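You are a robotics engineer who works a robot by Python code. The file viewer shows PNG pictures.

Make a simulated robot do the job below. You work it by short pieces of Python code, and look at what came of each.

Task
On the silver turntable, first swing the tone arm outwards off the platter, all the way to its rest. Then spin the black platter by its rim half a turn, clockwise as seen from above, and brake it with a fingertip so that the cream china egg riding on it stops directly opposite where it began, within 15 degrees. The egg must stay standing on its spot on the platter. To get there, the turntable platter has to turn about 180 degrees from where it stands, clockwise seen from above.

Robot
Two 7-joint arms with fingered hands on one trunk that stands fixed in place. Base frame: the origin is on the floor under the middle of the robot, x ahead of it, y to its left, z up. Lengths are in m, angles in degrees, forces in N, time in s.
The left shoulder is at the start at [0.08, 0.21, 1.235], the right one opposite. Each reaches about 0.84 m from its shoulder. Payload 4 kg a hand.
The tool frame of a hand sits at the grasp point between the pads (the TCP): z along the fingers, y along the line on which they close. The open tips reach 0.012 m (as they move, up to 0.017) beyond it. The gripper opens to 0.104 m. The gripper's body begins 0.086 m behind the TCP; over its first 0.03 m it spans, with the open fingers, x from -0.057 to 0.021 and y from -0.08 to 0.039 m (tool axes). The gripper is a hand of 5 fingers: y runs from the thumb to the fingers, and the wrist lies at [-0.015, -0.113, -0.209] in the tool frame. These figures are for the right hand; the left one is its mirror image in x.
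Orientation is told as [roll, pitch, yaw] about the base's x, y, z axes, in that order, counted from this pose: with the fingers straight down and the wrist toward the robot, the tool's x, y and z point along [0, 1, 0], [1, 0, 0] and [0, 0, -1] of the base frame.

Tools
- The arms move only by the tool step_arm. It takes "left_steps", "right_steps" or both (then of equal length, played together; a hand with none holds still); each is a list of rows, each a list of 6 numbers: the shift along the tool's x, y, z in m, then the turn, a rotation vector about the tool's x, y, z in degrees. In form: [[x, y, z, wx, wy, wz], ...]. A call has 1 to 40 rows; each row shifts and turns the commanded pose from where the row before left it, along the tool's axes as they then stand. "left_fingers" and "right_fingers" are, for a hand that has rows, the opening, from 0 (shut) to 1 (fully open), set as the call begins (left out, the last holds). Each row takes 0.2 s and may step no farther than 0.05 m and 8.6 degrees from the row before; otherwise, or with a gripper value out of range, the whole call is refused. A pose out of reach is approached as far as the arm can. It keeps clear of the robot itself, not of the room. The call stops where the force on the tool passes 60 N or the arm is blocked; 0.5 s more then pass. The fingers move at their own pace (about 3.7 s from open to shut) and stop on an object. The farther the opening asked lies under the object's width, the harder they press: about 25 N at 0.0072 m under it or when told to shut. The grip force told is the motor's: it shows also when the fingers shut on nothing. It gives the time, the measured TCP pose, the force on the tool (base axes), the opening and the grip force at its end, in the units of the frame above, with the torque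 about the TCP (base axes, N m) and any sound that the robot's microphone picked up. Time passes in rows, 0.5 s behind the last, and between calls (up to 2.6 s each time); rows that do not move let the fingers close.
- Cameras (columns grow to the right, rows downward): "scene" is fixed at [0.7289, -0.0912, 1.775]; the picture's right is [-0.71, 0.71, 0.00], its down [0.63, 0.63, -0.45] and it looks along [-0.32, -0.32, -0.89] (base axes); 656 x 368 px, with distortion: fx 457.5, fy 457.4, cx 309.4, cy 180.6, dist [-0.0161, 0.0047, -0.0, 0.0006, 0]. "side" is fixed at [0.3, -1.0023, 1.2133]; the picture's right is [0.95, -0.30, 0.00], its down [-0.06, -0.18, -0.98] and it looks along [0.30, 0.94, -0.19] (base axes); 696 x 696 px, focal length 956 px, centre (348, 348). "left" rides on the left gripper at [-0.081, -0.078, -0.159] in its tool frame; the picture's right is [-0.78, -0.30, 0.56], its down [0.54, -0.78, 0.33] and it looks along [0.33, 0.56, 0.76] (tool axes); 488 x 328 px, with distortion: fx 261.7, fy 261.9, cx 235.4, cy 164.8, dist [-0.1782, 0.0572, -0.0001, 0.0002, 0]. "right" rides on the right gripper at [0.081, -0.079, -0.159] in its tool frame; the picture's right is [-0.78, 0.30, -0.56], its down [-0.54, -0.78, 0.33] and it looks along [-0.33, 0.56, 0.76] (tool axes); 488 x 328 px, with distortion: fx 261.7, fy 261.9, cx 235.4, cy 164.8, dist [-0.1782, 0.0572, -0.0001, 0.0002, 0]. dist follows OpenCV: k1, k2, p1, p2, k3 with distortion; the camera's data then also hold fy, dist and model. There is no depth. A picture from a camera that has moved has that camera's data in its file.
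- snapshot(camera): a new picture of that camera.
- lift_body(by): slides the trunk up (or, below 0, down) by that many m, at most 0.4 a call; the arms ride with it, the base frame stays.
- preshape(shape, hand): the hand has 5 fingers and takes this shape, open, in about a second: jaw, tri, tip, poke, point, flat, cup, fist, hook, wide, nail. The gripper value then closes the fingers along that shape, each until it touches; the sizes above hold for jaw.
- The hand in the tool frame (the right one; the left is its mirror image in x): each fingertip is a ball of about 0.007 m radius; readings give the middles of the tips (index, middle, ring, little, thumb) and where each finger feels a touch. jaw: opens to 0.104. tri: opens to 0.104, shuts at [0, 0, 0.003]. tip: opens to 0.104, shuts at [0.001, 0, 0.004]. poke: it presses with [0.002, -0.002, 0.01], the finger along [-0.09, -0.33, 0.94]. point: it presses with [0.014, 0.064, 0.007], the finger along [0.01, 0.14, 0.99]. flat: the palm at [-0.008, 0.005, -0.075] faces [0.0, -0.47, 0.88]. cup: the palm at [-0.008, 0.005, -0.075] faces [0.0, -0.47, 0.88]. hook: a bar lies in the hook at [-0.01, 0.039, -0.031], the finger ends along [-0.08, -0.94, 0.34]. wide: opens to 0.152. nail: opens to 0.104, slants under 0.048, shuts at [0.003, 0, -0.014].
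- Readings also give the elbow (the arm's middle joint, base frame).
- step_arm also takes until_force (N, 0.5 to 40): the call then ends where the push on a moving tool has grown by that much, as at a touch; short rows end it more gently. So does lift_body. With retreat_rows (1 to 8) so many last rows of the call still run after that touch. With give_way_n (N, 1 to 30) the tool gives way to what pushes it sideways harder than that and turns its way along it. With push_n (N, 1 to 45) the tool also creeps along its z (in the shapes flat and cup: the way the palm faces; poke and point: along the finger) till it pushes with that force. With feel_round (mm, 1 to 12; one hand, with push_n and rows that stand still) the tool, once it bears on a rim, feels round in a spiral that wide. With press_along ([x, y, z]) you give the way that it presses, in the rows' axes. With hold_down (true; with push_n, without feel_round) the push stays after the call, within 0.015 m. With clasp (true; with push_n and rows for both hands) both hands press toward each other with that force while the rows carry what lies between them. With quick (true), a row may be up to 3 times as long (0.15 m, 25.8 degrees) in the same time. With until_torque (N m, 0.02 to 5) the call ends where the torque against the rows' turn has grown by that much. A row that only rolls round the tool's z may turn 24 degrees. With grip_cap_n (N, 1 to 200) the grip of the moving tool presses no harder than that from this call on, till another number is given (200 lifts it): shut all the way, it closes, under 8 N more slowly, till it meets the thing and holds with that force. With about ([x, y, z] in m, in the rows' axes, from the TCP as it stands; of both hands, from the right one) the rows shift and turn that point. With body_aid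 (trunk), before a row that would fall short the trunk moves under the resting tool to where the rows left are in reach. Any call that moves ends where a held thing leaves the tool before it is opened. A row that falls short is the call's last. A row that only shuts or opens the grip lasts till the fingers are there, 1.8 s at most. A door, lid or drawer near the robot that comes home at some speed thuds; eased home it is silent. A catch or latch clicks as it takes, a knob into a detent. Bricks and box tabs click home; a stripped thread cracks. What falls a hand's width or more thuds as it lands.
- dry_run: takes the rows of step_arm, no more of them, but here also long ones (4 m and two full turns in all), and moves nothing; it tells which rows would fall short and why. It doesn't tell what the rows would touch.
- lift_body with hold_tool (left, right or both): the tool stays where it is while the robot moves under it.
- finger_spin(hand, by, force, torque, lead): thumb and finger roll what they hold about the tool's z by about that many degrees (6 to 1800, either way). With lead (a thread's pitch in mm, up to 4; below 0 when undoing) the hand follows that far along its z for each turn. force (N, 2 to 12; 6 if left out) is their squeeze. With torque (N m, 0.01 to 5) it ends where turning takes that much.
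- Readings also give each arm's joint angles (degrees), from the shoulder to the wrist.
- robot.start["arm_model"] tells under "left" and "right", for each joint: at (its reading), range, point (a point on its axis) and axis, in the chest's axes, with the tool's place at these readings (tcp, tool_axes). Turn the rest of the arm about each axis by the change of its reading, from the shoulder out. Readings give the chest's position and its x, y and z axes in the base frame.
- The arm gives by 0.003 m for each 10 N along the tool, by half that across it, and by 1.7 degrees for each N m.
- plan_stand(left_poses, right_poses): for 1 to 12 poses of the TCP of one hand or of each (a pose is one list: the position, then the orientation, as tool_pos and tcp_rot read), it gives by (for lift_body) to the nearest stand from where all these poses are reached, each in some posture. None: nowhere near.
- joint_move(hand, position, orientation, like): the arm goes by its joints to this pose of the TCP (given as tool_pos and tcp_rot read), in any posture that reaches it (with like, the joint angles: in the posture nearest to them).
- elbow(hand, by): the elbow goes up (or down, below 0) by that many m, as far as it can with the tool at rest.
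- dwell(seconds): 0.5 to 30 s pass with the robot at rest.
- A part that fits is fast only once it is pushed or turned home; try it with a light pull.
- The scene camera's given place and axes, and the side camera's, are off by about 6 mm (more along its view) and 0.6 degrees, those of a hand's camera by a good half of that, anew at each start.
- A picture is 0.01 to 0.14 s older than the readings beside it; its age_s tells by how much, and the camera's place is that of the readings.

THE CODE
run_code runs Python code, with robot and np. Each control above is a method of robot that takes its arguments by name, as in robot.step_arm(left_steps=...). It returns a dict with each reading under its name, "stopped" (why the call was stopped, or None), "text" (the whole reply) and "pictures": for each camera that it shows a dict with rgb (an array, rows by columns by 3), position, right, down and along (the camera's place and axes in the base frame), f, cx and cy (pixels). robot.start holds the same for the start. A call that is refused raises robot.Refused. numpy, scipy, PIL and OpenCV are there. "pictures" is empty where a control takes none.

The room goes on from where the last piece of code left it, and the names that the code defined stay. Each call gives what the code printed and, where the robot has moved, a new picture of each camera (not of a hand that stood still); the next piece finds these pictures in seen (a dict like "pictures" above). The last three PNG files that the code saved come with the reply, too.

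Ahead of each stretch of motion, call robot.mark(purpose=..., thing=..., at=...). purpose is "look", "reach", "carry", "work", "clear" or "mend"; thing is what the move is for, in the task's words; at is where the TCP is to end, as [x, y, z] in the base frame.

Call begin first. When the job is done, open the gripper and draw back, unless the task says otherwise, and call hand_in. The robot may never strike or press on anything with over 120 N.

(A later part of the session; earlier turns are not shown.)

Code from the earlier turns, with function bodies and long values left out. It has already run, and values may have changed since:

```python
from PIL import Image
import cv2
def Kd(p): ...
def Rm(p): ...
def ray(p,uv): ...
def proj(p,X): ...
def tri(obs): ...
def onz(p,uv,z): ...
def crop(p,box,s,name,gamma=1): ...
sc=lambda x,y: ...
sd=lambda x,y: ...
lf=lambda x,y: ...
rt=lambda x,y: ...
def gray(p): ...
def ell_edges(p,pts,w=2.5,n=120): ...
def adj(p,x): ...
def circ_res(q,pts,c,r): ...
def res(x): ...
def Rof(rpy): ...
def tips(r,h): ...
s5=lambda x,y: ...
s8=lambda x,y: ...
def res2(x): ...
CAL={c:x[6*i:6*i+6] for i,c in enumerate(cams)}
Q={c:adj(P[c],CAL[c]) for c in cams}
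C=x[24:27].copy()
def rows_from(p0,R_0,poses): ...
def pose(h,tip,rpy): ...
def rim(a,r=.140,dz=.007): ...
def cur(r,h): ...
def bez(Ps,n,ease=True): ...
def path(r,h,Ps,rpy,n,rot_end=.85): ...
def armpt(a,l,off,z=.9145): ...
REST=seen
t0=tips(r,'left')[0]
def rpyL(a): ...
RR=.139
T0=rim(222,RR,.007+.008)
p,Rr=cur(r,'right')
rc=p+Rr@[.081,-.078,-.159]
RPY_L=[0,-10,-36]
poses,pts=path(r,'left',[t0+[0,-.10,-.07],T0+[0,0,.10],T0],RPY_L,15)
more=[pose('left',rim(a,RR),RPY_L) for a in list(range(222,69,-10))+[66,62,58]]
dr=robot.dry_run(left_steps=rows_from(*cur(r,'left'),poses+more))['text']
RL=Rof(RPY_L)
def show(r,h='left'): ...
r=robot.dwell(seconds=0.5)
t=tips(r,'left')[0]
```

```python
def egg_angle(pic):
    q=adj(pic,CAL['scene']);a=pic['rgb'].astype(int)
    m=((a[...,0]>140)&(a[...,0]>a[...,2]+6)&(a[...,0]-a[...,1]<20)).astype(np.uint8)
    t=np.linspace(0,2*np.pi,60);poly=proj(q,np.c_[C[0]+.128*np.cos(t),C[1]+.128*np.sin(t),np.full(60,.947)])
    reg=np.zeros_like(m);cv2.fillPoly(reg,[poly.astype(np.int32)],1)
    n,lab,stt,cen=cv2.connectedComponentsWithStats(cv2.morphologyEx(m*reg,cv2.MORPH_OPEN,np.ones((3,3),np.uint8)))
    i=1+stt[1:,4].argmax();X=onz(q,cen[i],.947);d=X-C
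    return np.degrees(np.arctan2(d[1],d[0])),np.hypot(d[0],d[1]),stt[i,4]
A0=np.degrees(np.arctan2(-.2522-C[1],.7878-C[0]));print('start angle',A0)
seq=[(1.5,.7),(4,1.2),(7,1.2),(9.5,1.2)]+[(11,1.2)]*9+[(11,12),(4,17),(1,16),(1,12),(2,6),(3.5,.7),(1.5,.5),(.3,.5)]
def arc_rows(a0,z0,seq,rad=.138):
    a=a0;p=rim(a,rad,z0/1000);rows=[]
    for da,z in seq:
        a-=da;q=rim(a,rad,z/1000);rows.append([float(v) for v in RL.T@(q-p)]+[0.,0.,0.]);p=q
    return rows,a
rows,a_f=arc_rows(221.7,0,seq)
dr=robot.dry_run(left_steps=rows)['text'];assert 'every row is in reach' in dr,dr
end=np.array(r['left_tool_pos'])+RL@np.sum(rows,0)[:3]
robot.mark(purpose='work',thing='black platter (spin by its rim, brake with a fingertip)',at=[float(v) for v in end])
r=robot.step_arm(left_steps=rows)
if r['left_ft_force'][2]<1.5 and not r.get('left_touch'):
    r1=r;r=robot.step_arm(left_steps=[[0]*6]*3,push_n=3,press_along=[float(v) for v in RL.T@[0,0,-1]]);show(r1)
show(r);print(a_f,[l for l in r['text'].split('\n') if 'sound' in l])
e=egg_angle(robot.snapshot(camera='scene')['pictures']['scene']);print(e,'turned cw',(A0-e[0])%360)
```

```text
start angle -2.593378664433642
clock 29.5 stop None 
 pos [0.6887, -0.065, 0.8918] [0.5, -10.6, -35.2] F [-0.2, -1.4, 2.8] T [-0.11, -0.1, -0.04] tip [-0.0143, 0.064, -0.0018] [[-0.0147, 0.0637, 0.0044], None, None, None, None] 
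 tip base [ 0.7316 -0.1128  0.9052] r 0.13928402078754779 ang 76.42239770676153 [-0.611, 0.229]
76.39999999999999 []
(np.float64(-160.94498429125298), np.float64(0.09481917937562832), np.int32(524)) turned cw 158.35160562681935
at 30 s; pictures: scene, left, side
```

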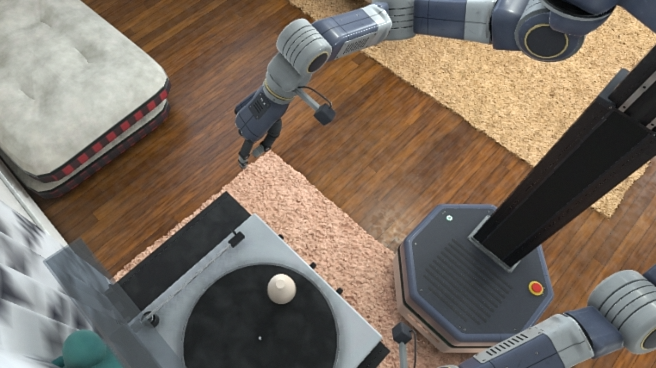

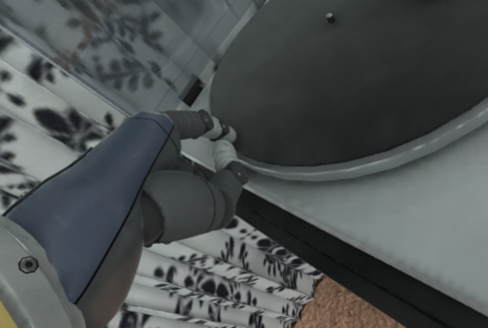

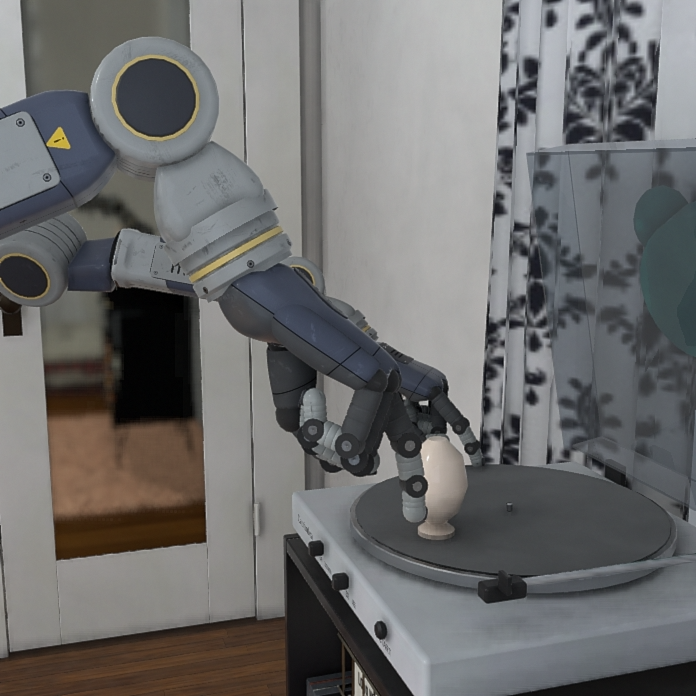

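```python
e=egg_angle(seen['scene']);X=onz(Q['side'],(436,533),.8995);d=X-C;a_side=np.degrees(np.arctan2(d[1],d[0]))
Xt,_=tri([(Q['side'],(437,435.5)),(Q['scene'],(281.5,284.5))]);dt=Xt-C
print('scene',e,'side foot',a_side,np.hypot(*d[:2]),'top',Xt,np.degrees(np.arctan2(dt[1],dt[0])),np.hypot(*dt[:2]))
left=180-(A0-e[0])%360;print('left',left)
n=9;u=np.arange(0,n+1)/n;u=u*u*(3-2*u)
ps=[pose('left',rim(76.4-left*s,.1385),[0,-10,-36+5*s]) for s in u]
rows=rows_from(*ps[0],ps[1:])
dr=robot.dry_run(left_steps=rows)['text'];print(dr[:300])
if 'every row is in reach' in dr and 15<left<25:
    robot.mark(purpose='work',thing='black platter (spin by its rim, brake with a fingertip)',at=[float(v) for v in ps[-1][0]])
    r=robot.step_arm(left_steps=rows,push_n=4,press_along=[float(v) for v in RL.T@[0,0,-1]]);show(r);print(r['left_joint angles'])
    e=egg_angle(robot.snapshot(camera='scene')['pictures']['scene']);print(e,'turned cw',(A0-e[0])%360)
```

```text
scene (np.float64(-160.88014129857302), np.float64(0.09496500061991821), np.int32(525)) side foot -161.47644879990875 0.08936929683536259 top [ 0.6142 -0.2736  0.9864] -163.27561770709198 0.08843336129102468
left 21.713237365860607
every row is in reach
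left fingertips at the last pose, as now bent (base frame): [[0.78, -0.137, 0.903], [0.724, -0.075, 0.947], [0.728, -0.06, 0.951], [0.734, -0.05, 0.955], [0.746, -0.12, 0.923]]
clock 31.4 stop None 
 pos [0.71, -0.0854, 0.8896] [2.0, -16.6, -29.5] F [-0.3, 0.6, 0.2] T [-0.01, -0.05, -0.03] tip [-0.0126, 0.0628, 0.0003] None 
 tip base [ 0.7564 -0.1261  0.9068] r 0.13493216041180622 ang 64.7931551293949 [-0.611, 0.229]
[-21.1, 69.9, -27.5, 0.5, 44.7, -19.6, -21.8]
(np.float64(-174.25663379610887), np.float64(0.09542346022989785), np.int32(509)) turned cw 171.66325513167524
at 31 s; pictures: scene, left, side
```

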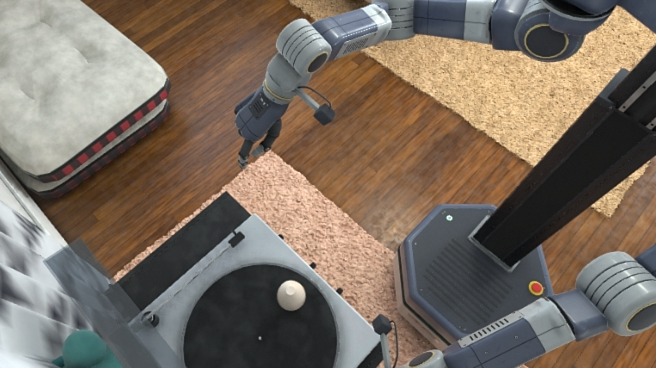

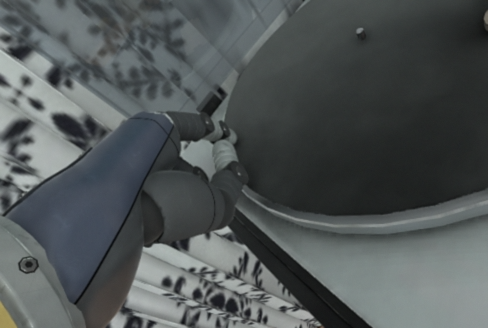

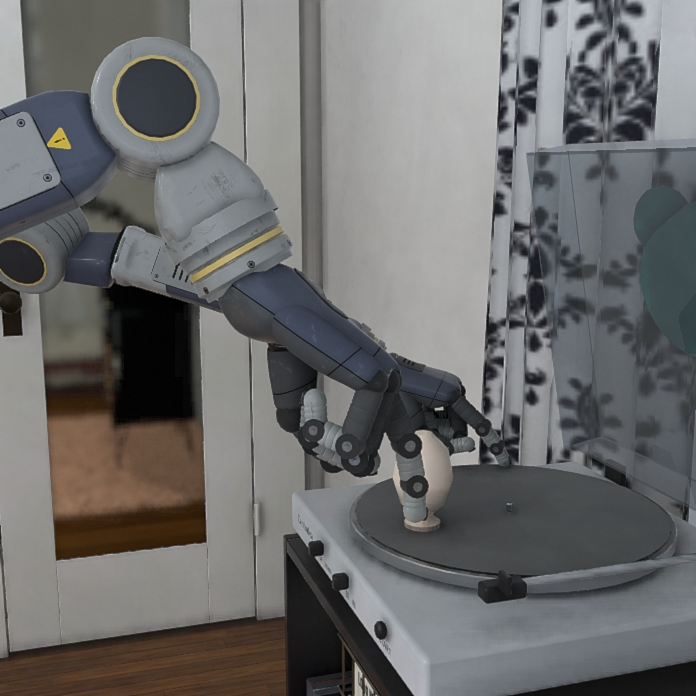

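```python
print(r['text'][-700:])
for i in range(2):
    e=egg_angle(robot.snapshot(camera='scene')['pictures']['scene']);print(e,'turned cw',(A0-e[0])%360)
X=onz(Q['side'],(421.5,524),.8995);d=X-C;print('side foot',np.degrees(np.arctan2(d[1],d[0])),np.hypot(*d[:2]))
print(robot.dry_run(left_steps=[[0.]*6])['text']);print(tips(r,'left'))
crop(seen['scene'],(200,250,350,368),8,'a.png',.8)
crop(seen['side'],(370,420,550,620),5,'b.png',.8)
```

```text
ight_tool_pos: [0.4453, -0.492, 1.0175]
right_tcp_rot: [-6.5, 8.0, -12.7]
right_ft_force: [0.0, -1.0, 0.0]
right_torque: [0.0, -0.04, 0.0]
right_grip_width: 0.0
right_grasp_force: 0.1
right_shape: point
right_fingertips: [[0.0141, 0.0628, -0.0001], [-0.0097, -0.0068, -0.0569], [-0.0253, -0.0093, -0.0628], [-0.0372, -0.0102, -0.0678], [0.0169, 0.0315, -0.0265]]
right_joint angles: [75.0, 66.8, -65.3, 84.7, 51.7, -84.9, 7.8]
right_elbow: [0.1353, -0.4788, 1.1106]
left joints allow a turn about the tool's z of: [0.0, 0.0]
trunk travel left (down, up): [-0.611, 0.229]
chest position: [-0.0448, -0.002, 1.2394]
chest axes: [[0.9993, -0.0001, 0.0369], [0.0, 1.0, 0.0017], [-0.0369, -0.0017, 0.9993]]
(np.float64(-174.2905971453403), np.float64(0.09535426075747529), np.int32(512)) turned cw 171.69721848090668
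(np.float64(-174.22147274954457), np.float64(0.09526221422848673), np.int32(513)) turned cw 171.62809408511094
side foot -176.854949615196 0.08882948914508756
every row is in reach
left fingertips at the last pose, as now bent (base frame): [[0.778, -0.135, 0.888], [0.722, -0.074, 0.933], [0.727, -0.059, 0.937], [0.733, -0.048, 0.941], [0.745, -0.119, 0.909]]
[[ 0.7564 -0.1261  0.9068]
 [ 0.6937 -0.0676  0.9437]
 [ 0.6972 -0.053   0.9473]
 [ 0.7021 -0.0409  0.952 ]
 [ 0.7205 -0.1117  0.9237]]
at 31 s; pictures: scene, side, a.png, b.png
```

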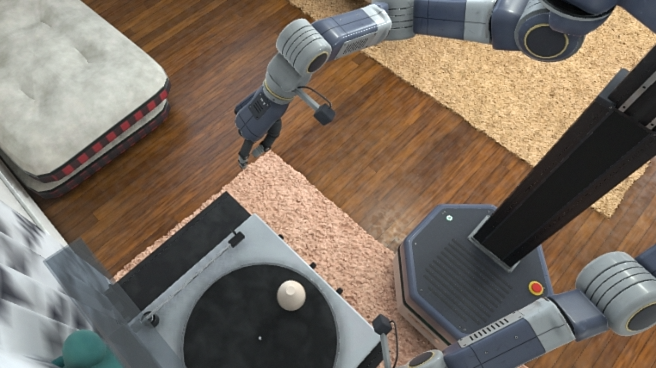

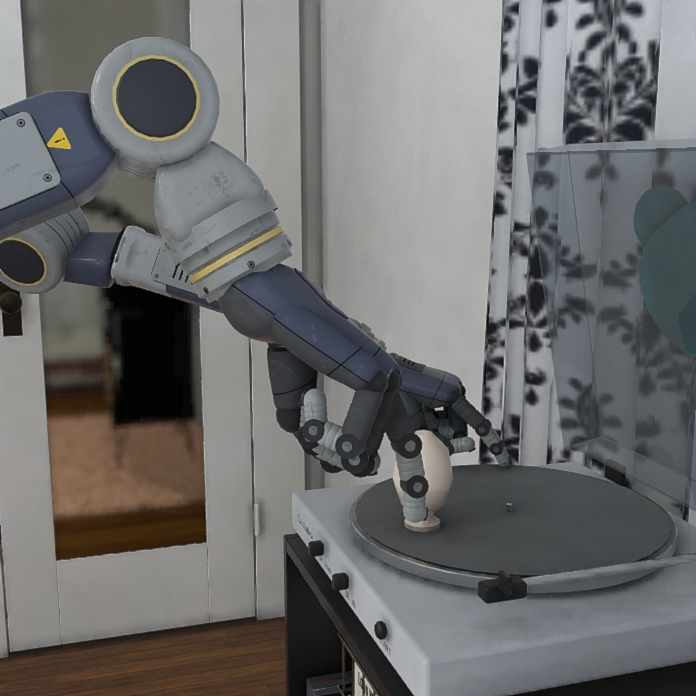

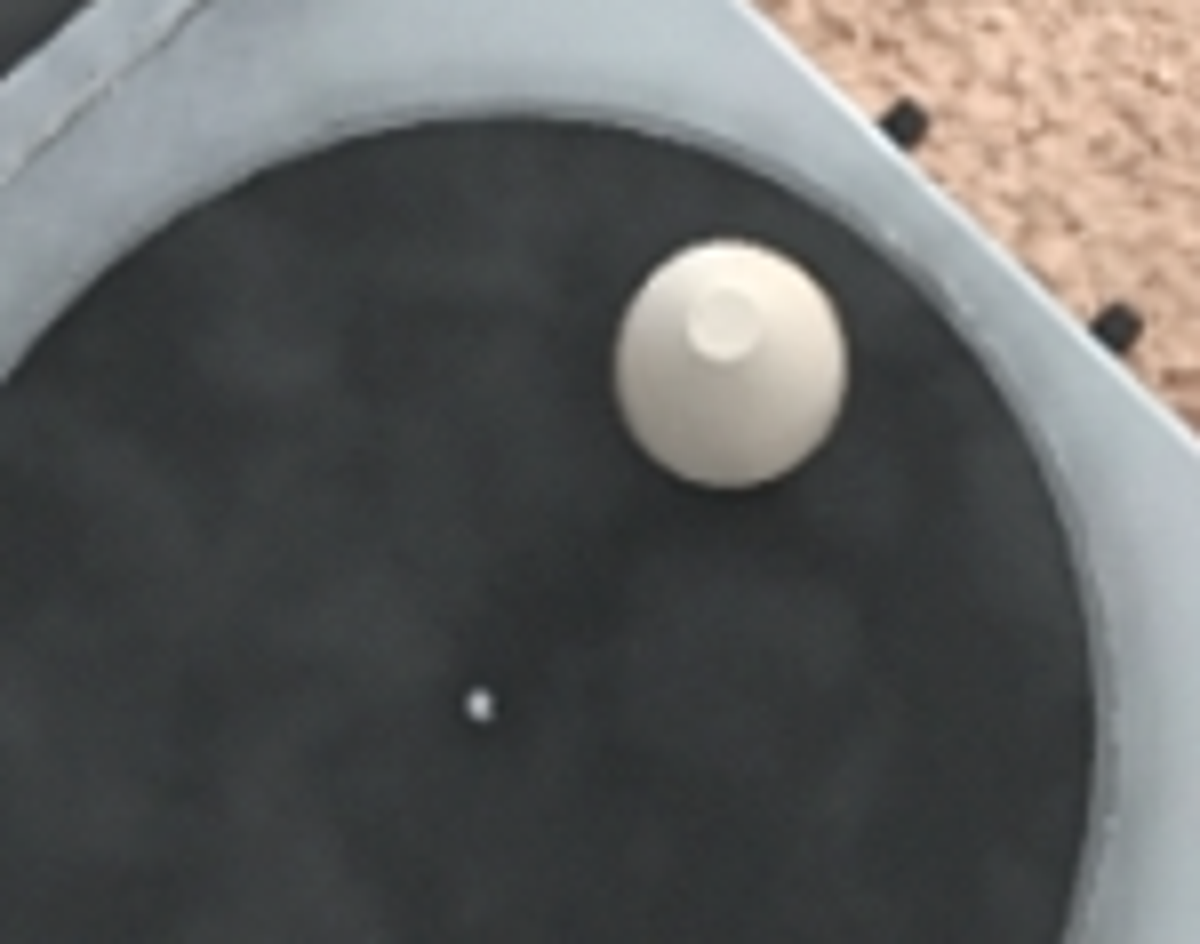

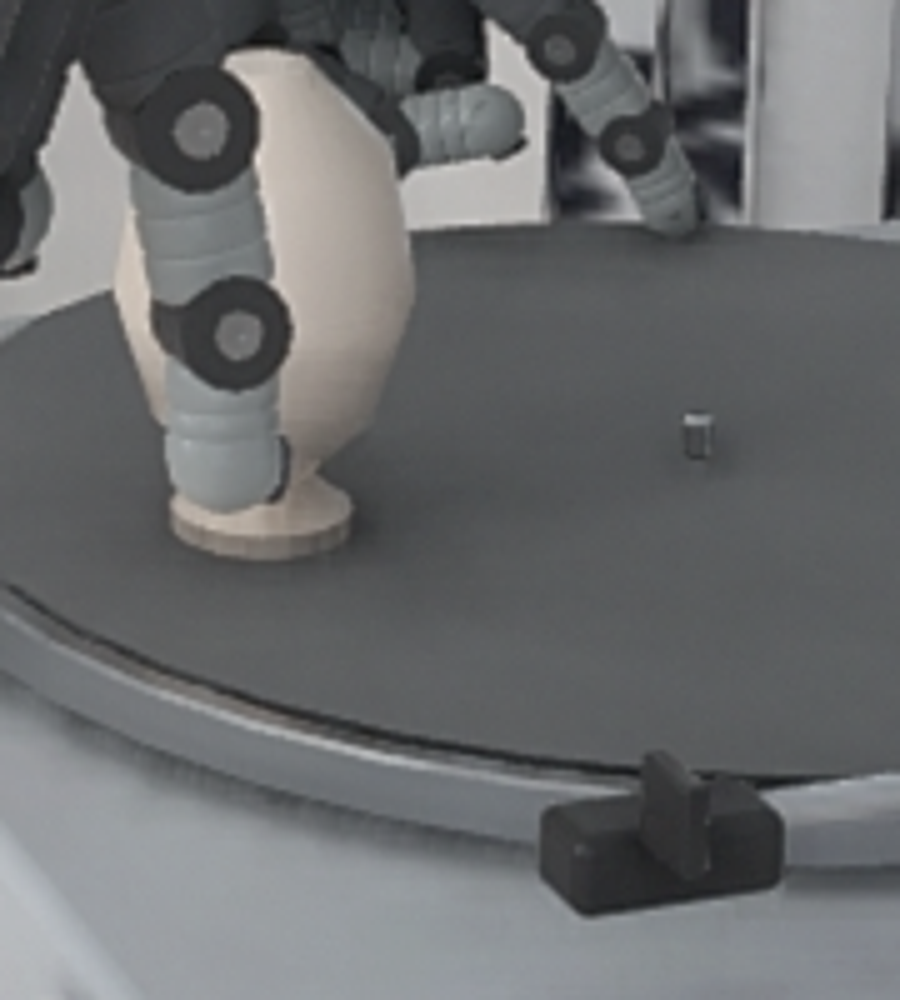

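```python
rp=[0,-10,-31]
way=[(.778,-.135,.888),(.764,-.128,.932),(.748,-.118,.958),(.728,-.105,.980),(.705,-.089,.998),(.683,-.074,1.011),(.665,-.061,1.020),(.654,-.053,1.024),(.650,-.050,1.025)]
ps=[pose('left',w,rp) for w in way];rows=rows_from(*ps[0],ps[1:])
dr=robot.dry_run(left_steps=rows)['text'];print(dr[:250]);assert 'every row is in reach' in dr
robot.mark(purpose='clear',thing='black platter',at=[float(v) for v in ps[-1][0]])
r=robot.step_arm(left_steps=rows,left_fingers=1);show(r)
for i in range(2):
    s=robot.snapshot(camera='scene')['pictures']['scene'];e=egg_angle(s);print(e,'turned cw',(A0-e[0])%360)
X=onz(Q['scene'],(290.1,289.9),.984);d=X-C;print('by egg top',(A0-np.degrees(np.arctan2(d[1],d[0])))%360,np.hypot(*d[:2]))
Image.fromarray(np.hstack([p['rgb'][190:368,110:400] for p in (REST['scene'],s)])).resize((1740,534),Image.BICUBIC).save('a.png')
```

```text
every row is in reach
left fingertips at the last pose, as now bent (base frame): [[0.651, -0.049, 1.025], [0.595, 0.012, 1.07], [0.6, 0.026, 1.075], [0.605, 0.037, 1.079], [0.618, -0.034, 1.046]]
clock 34.1 stop None 
 pos [0.6047, -0.0057, 1.0142] [0.0, -9.9, -31.1] F [-0.1, 0.0, -0.8] T [0.02, 0.0, 0.01] tip [-0.0126, 0.0628, 0.0003] None 
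 tip base [ 0.6512 -0.0485  1.0247] r 0.20531890964710997 ang 103.4320686963361 [-0.611, 0.229]
(np.float64(-174.6514155870988), np.float64(0.09441238978874245), np.int32(538)) turned cw 172.05803692266517
(np.float64(-174.61569772405227), np.float64(0.09446566914013407), np.int32(537)) turned cw 172.02231905961864
by egg top 172.38296777435684 0.09041865810212588
at 34 s; pictures: scene, left, side, a.png
```

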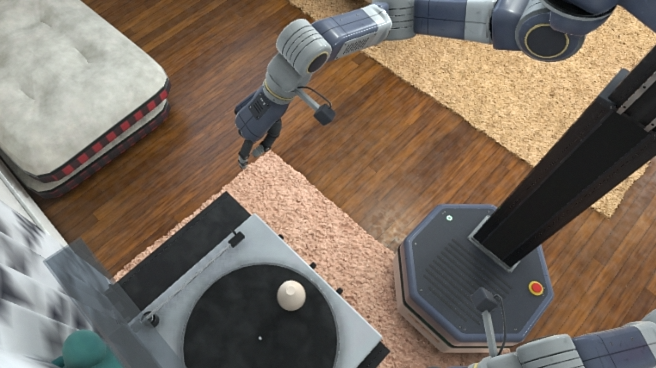

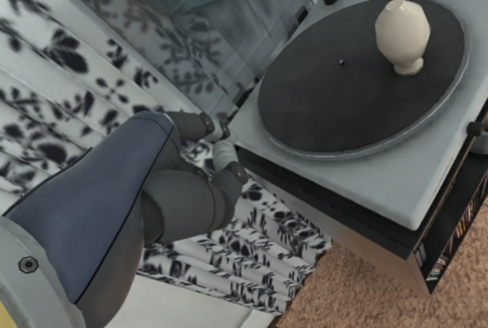

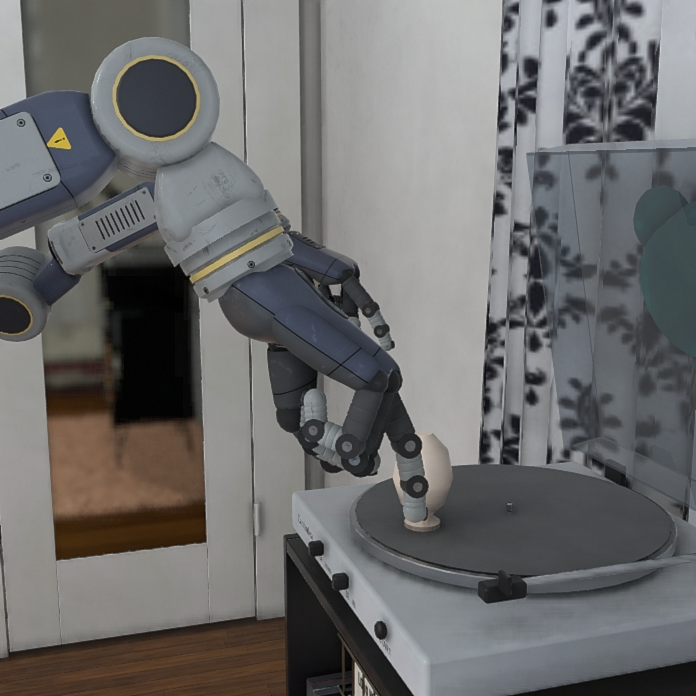

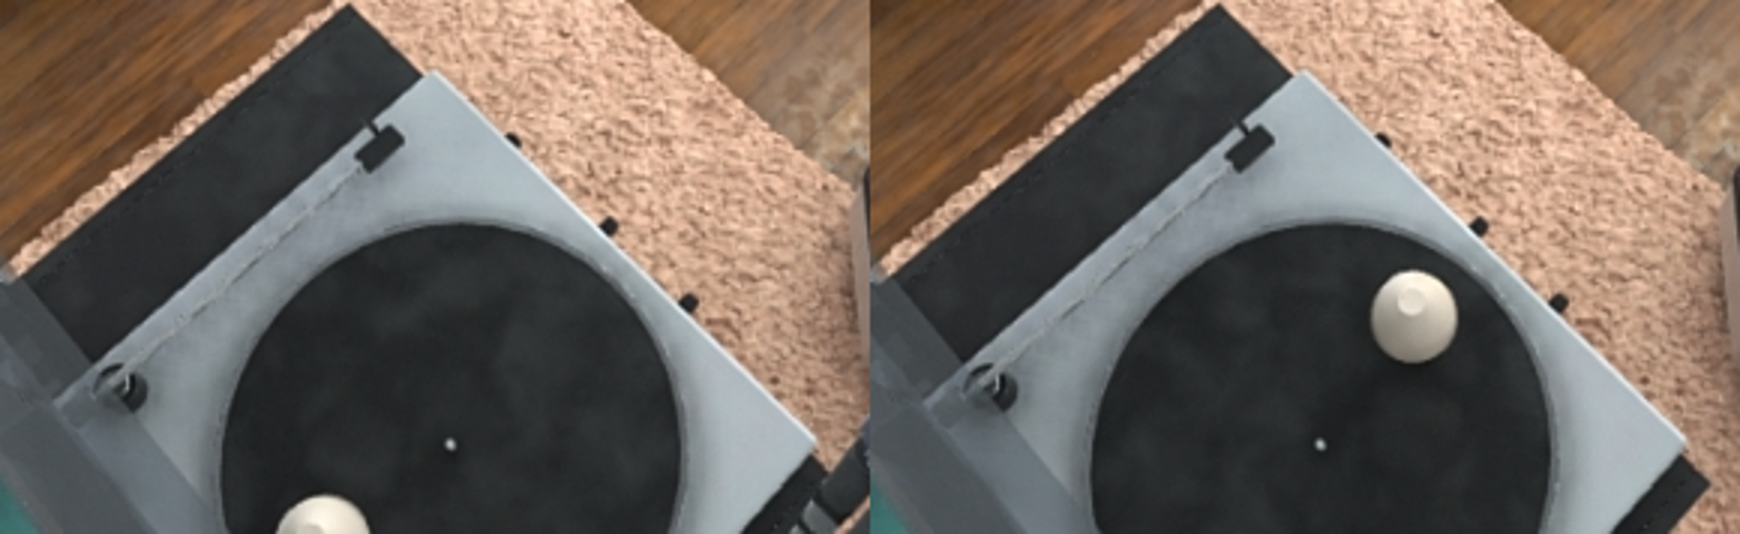

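Request:
hand_in()

```text
Handed in.
```

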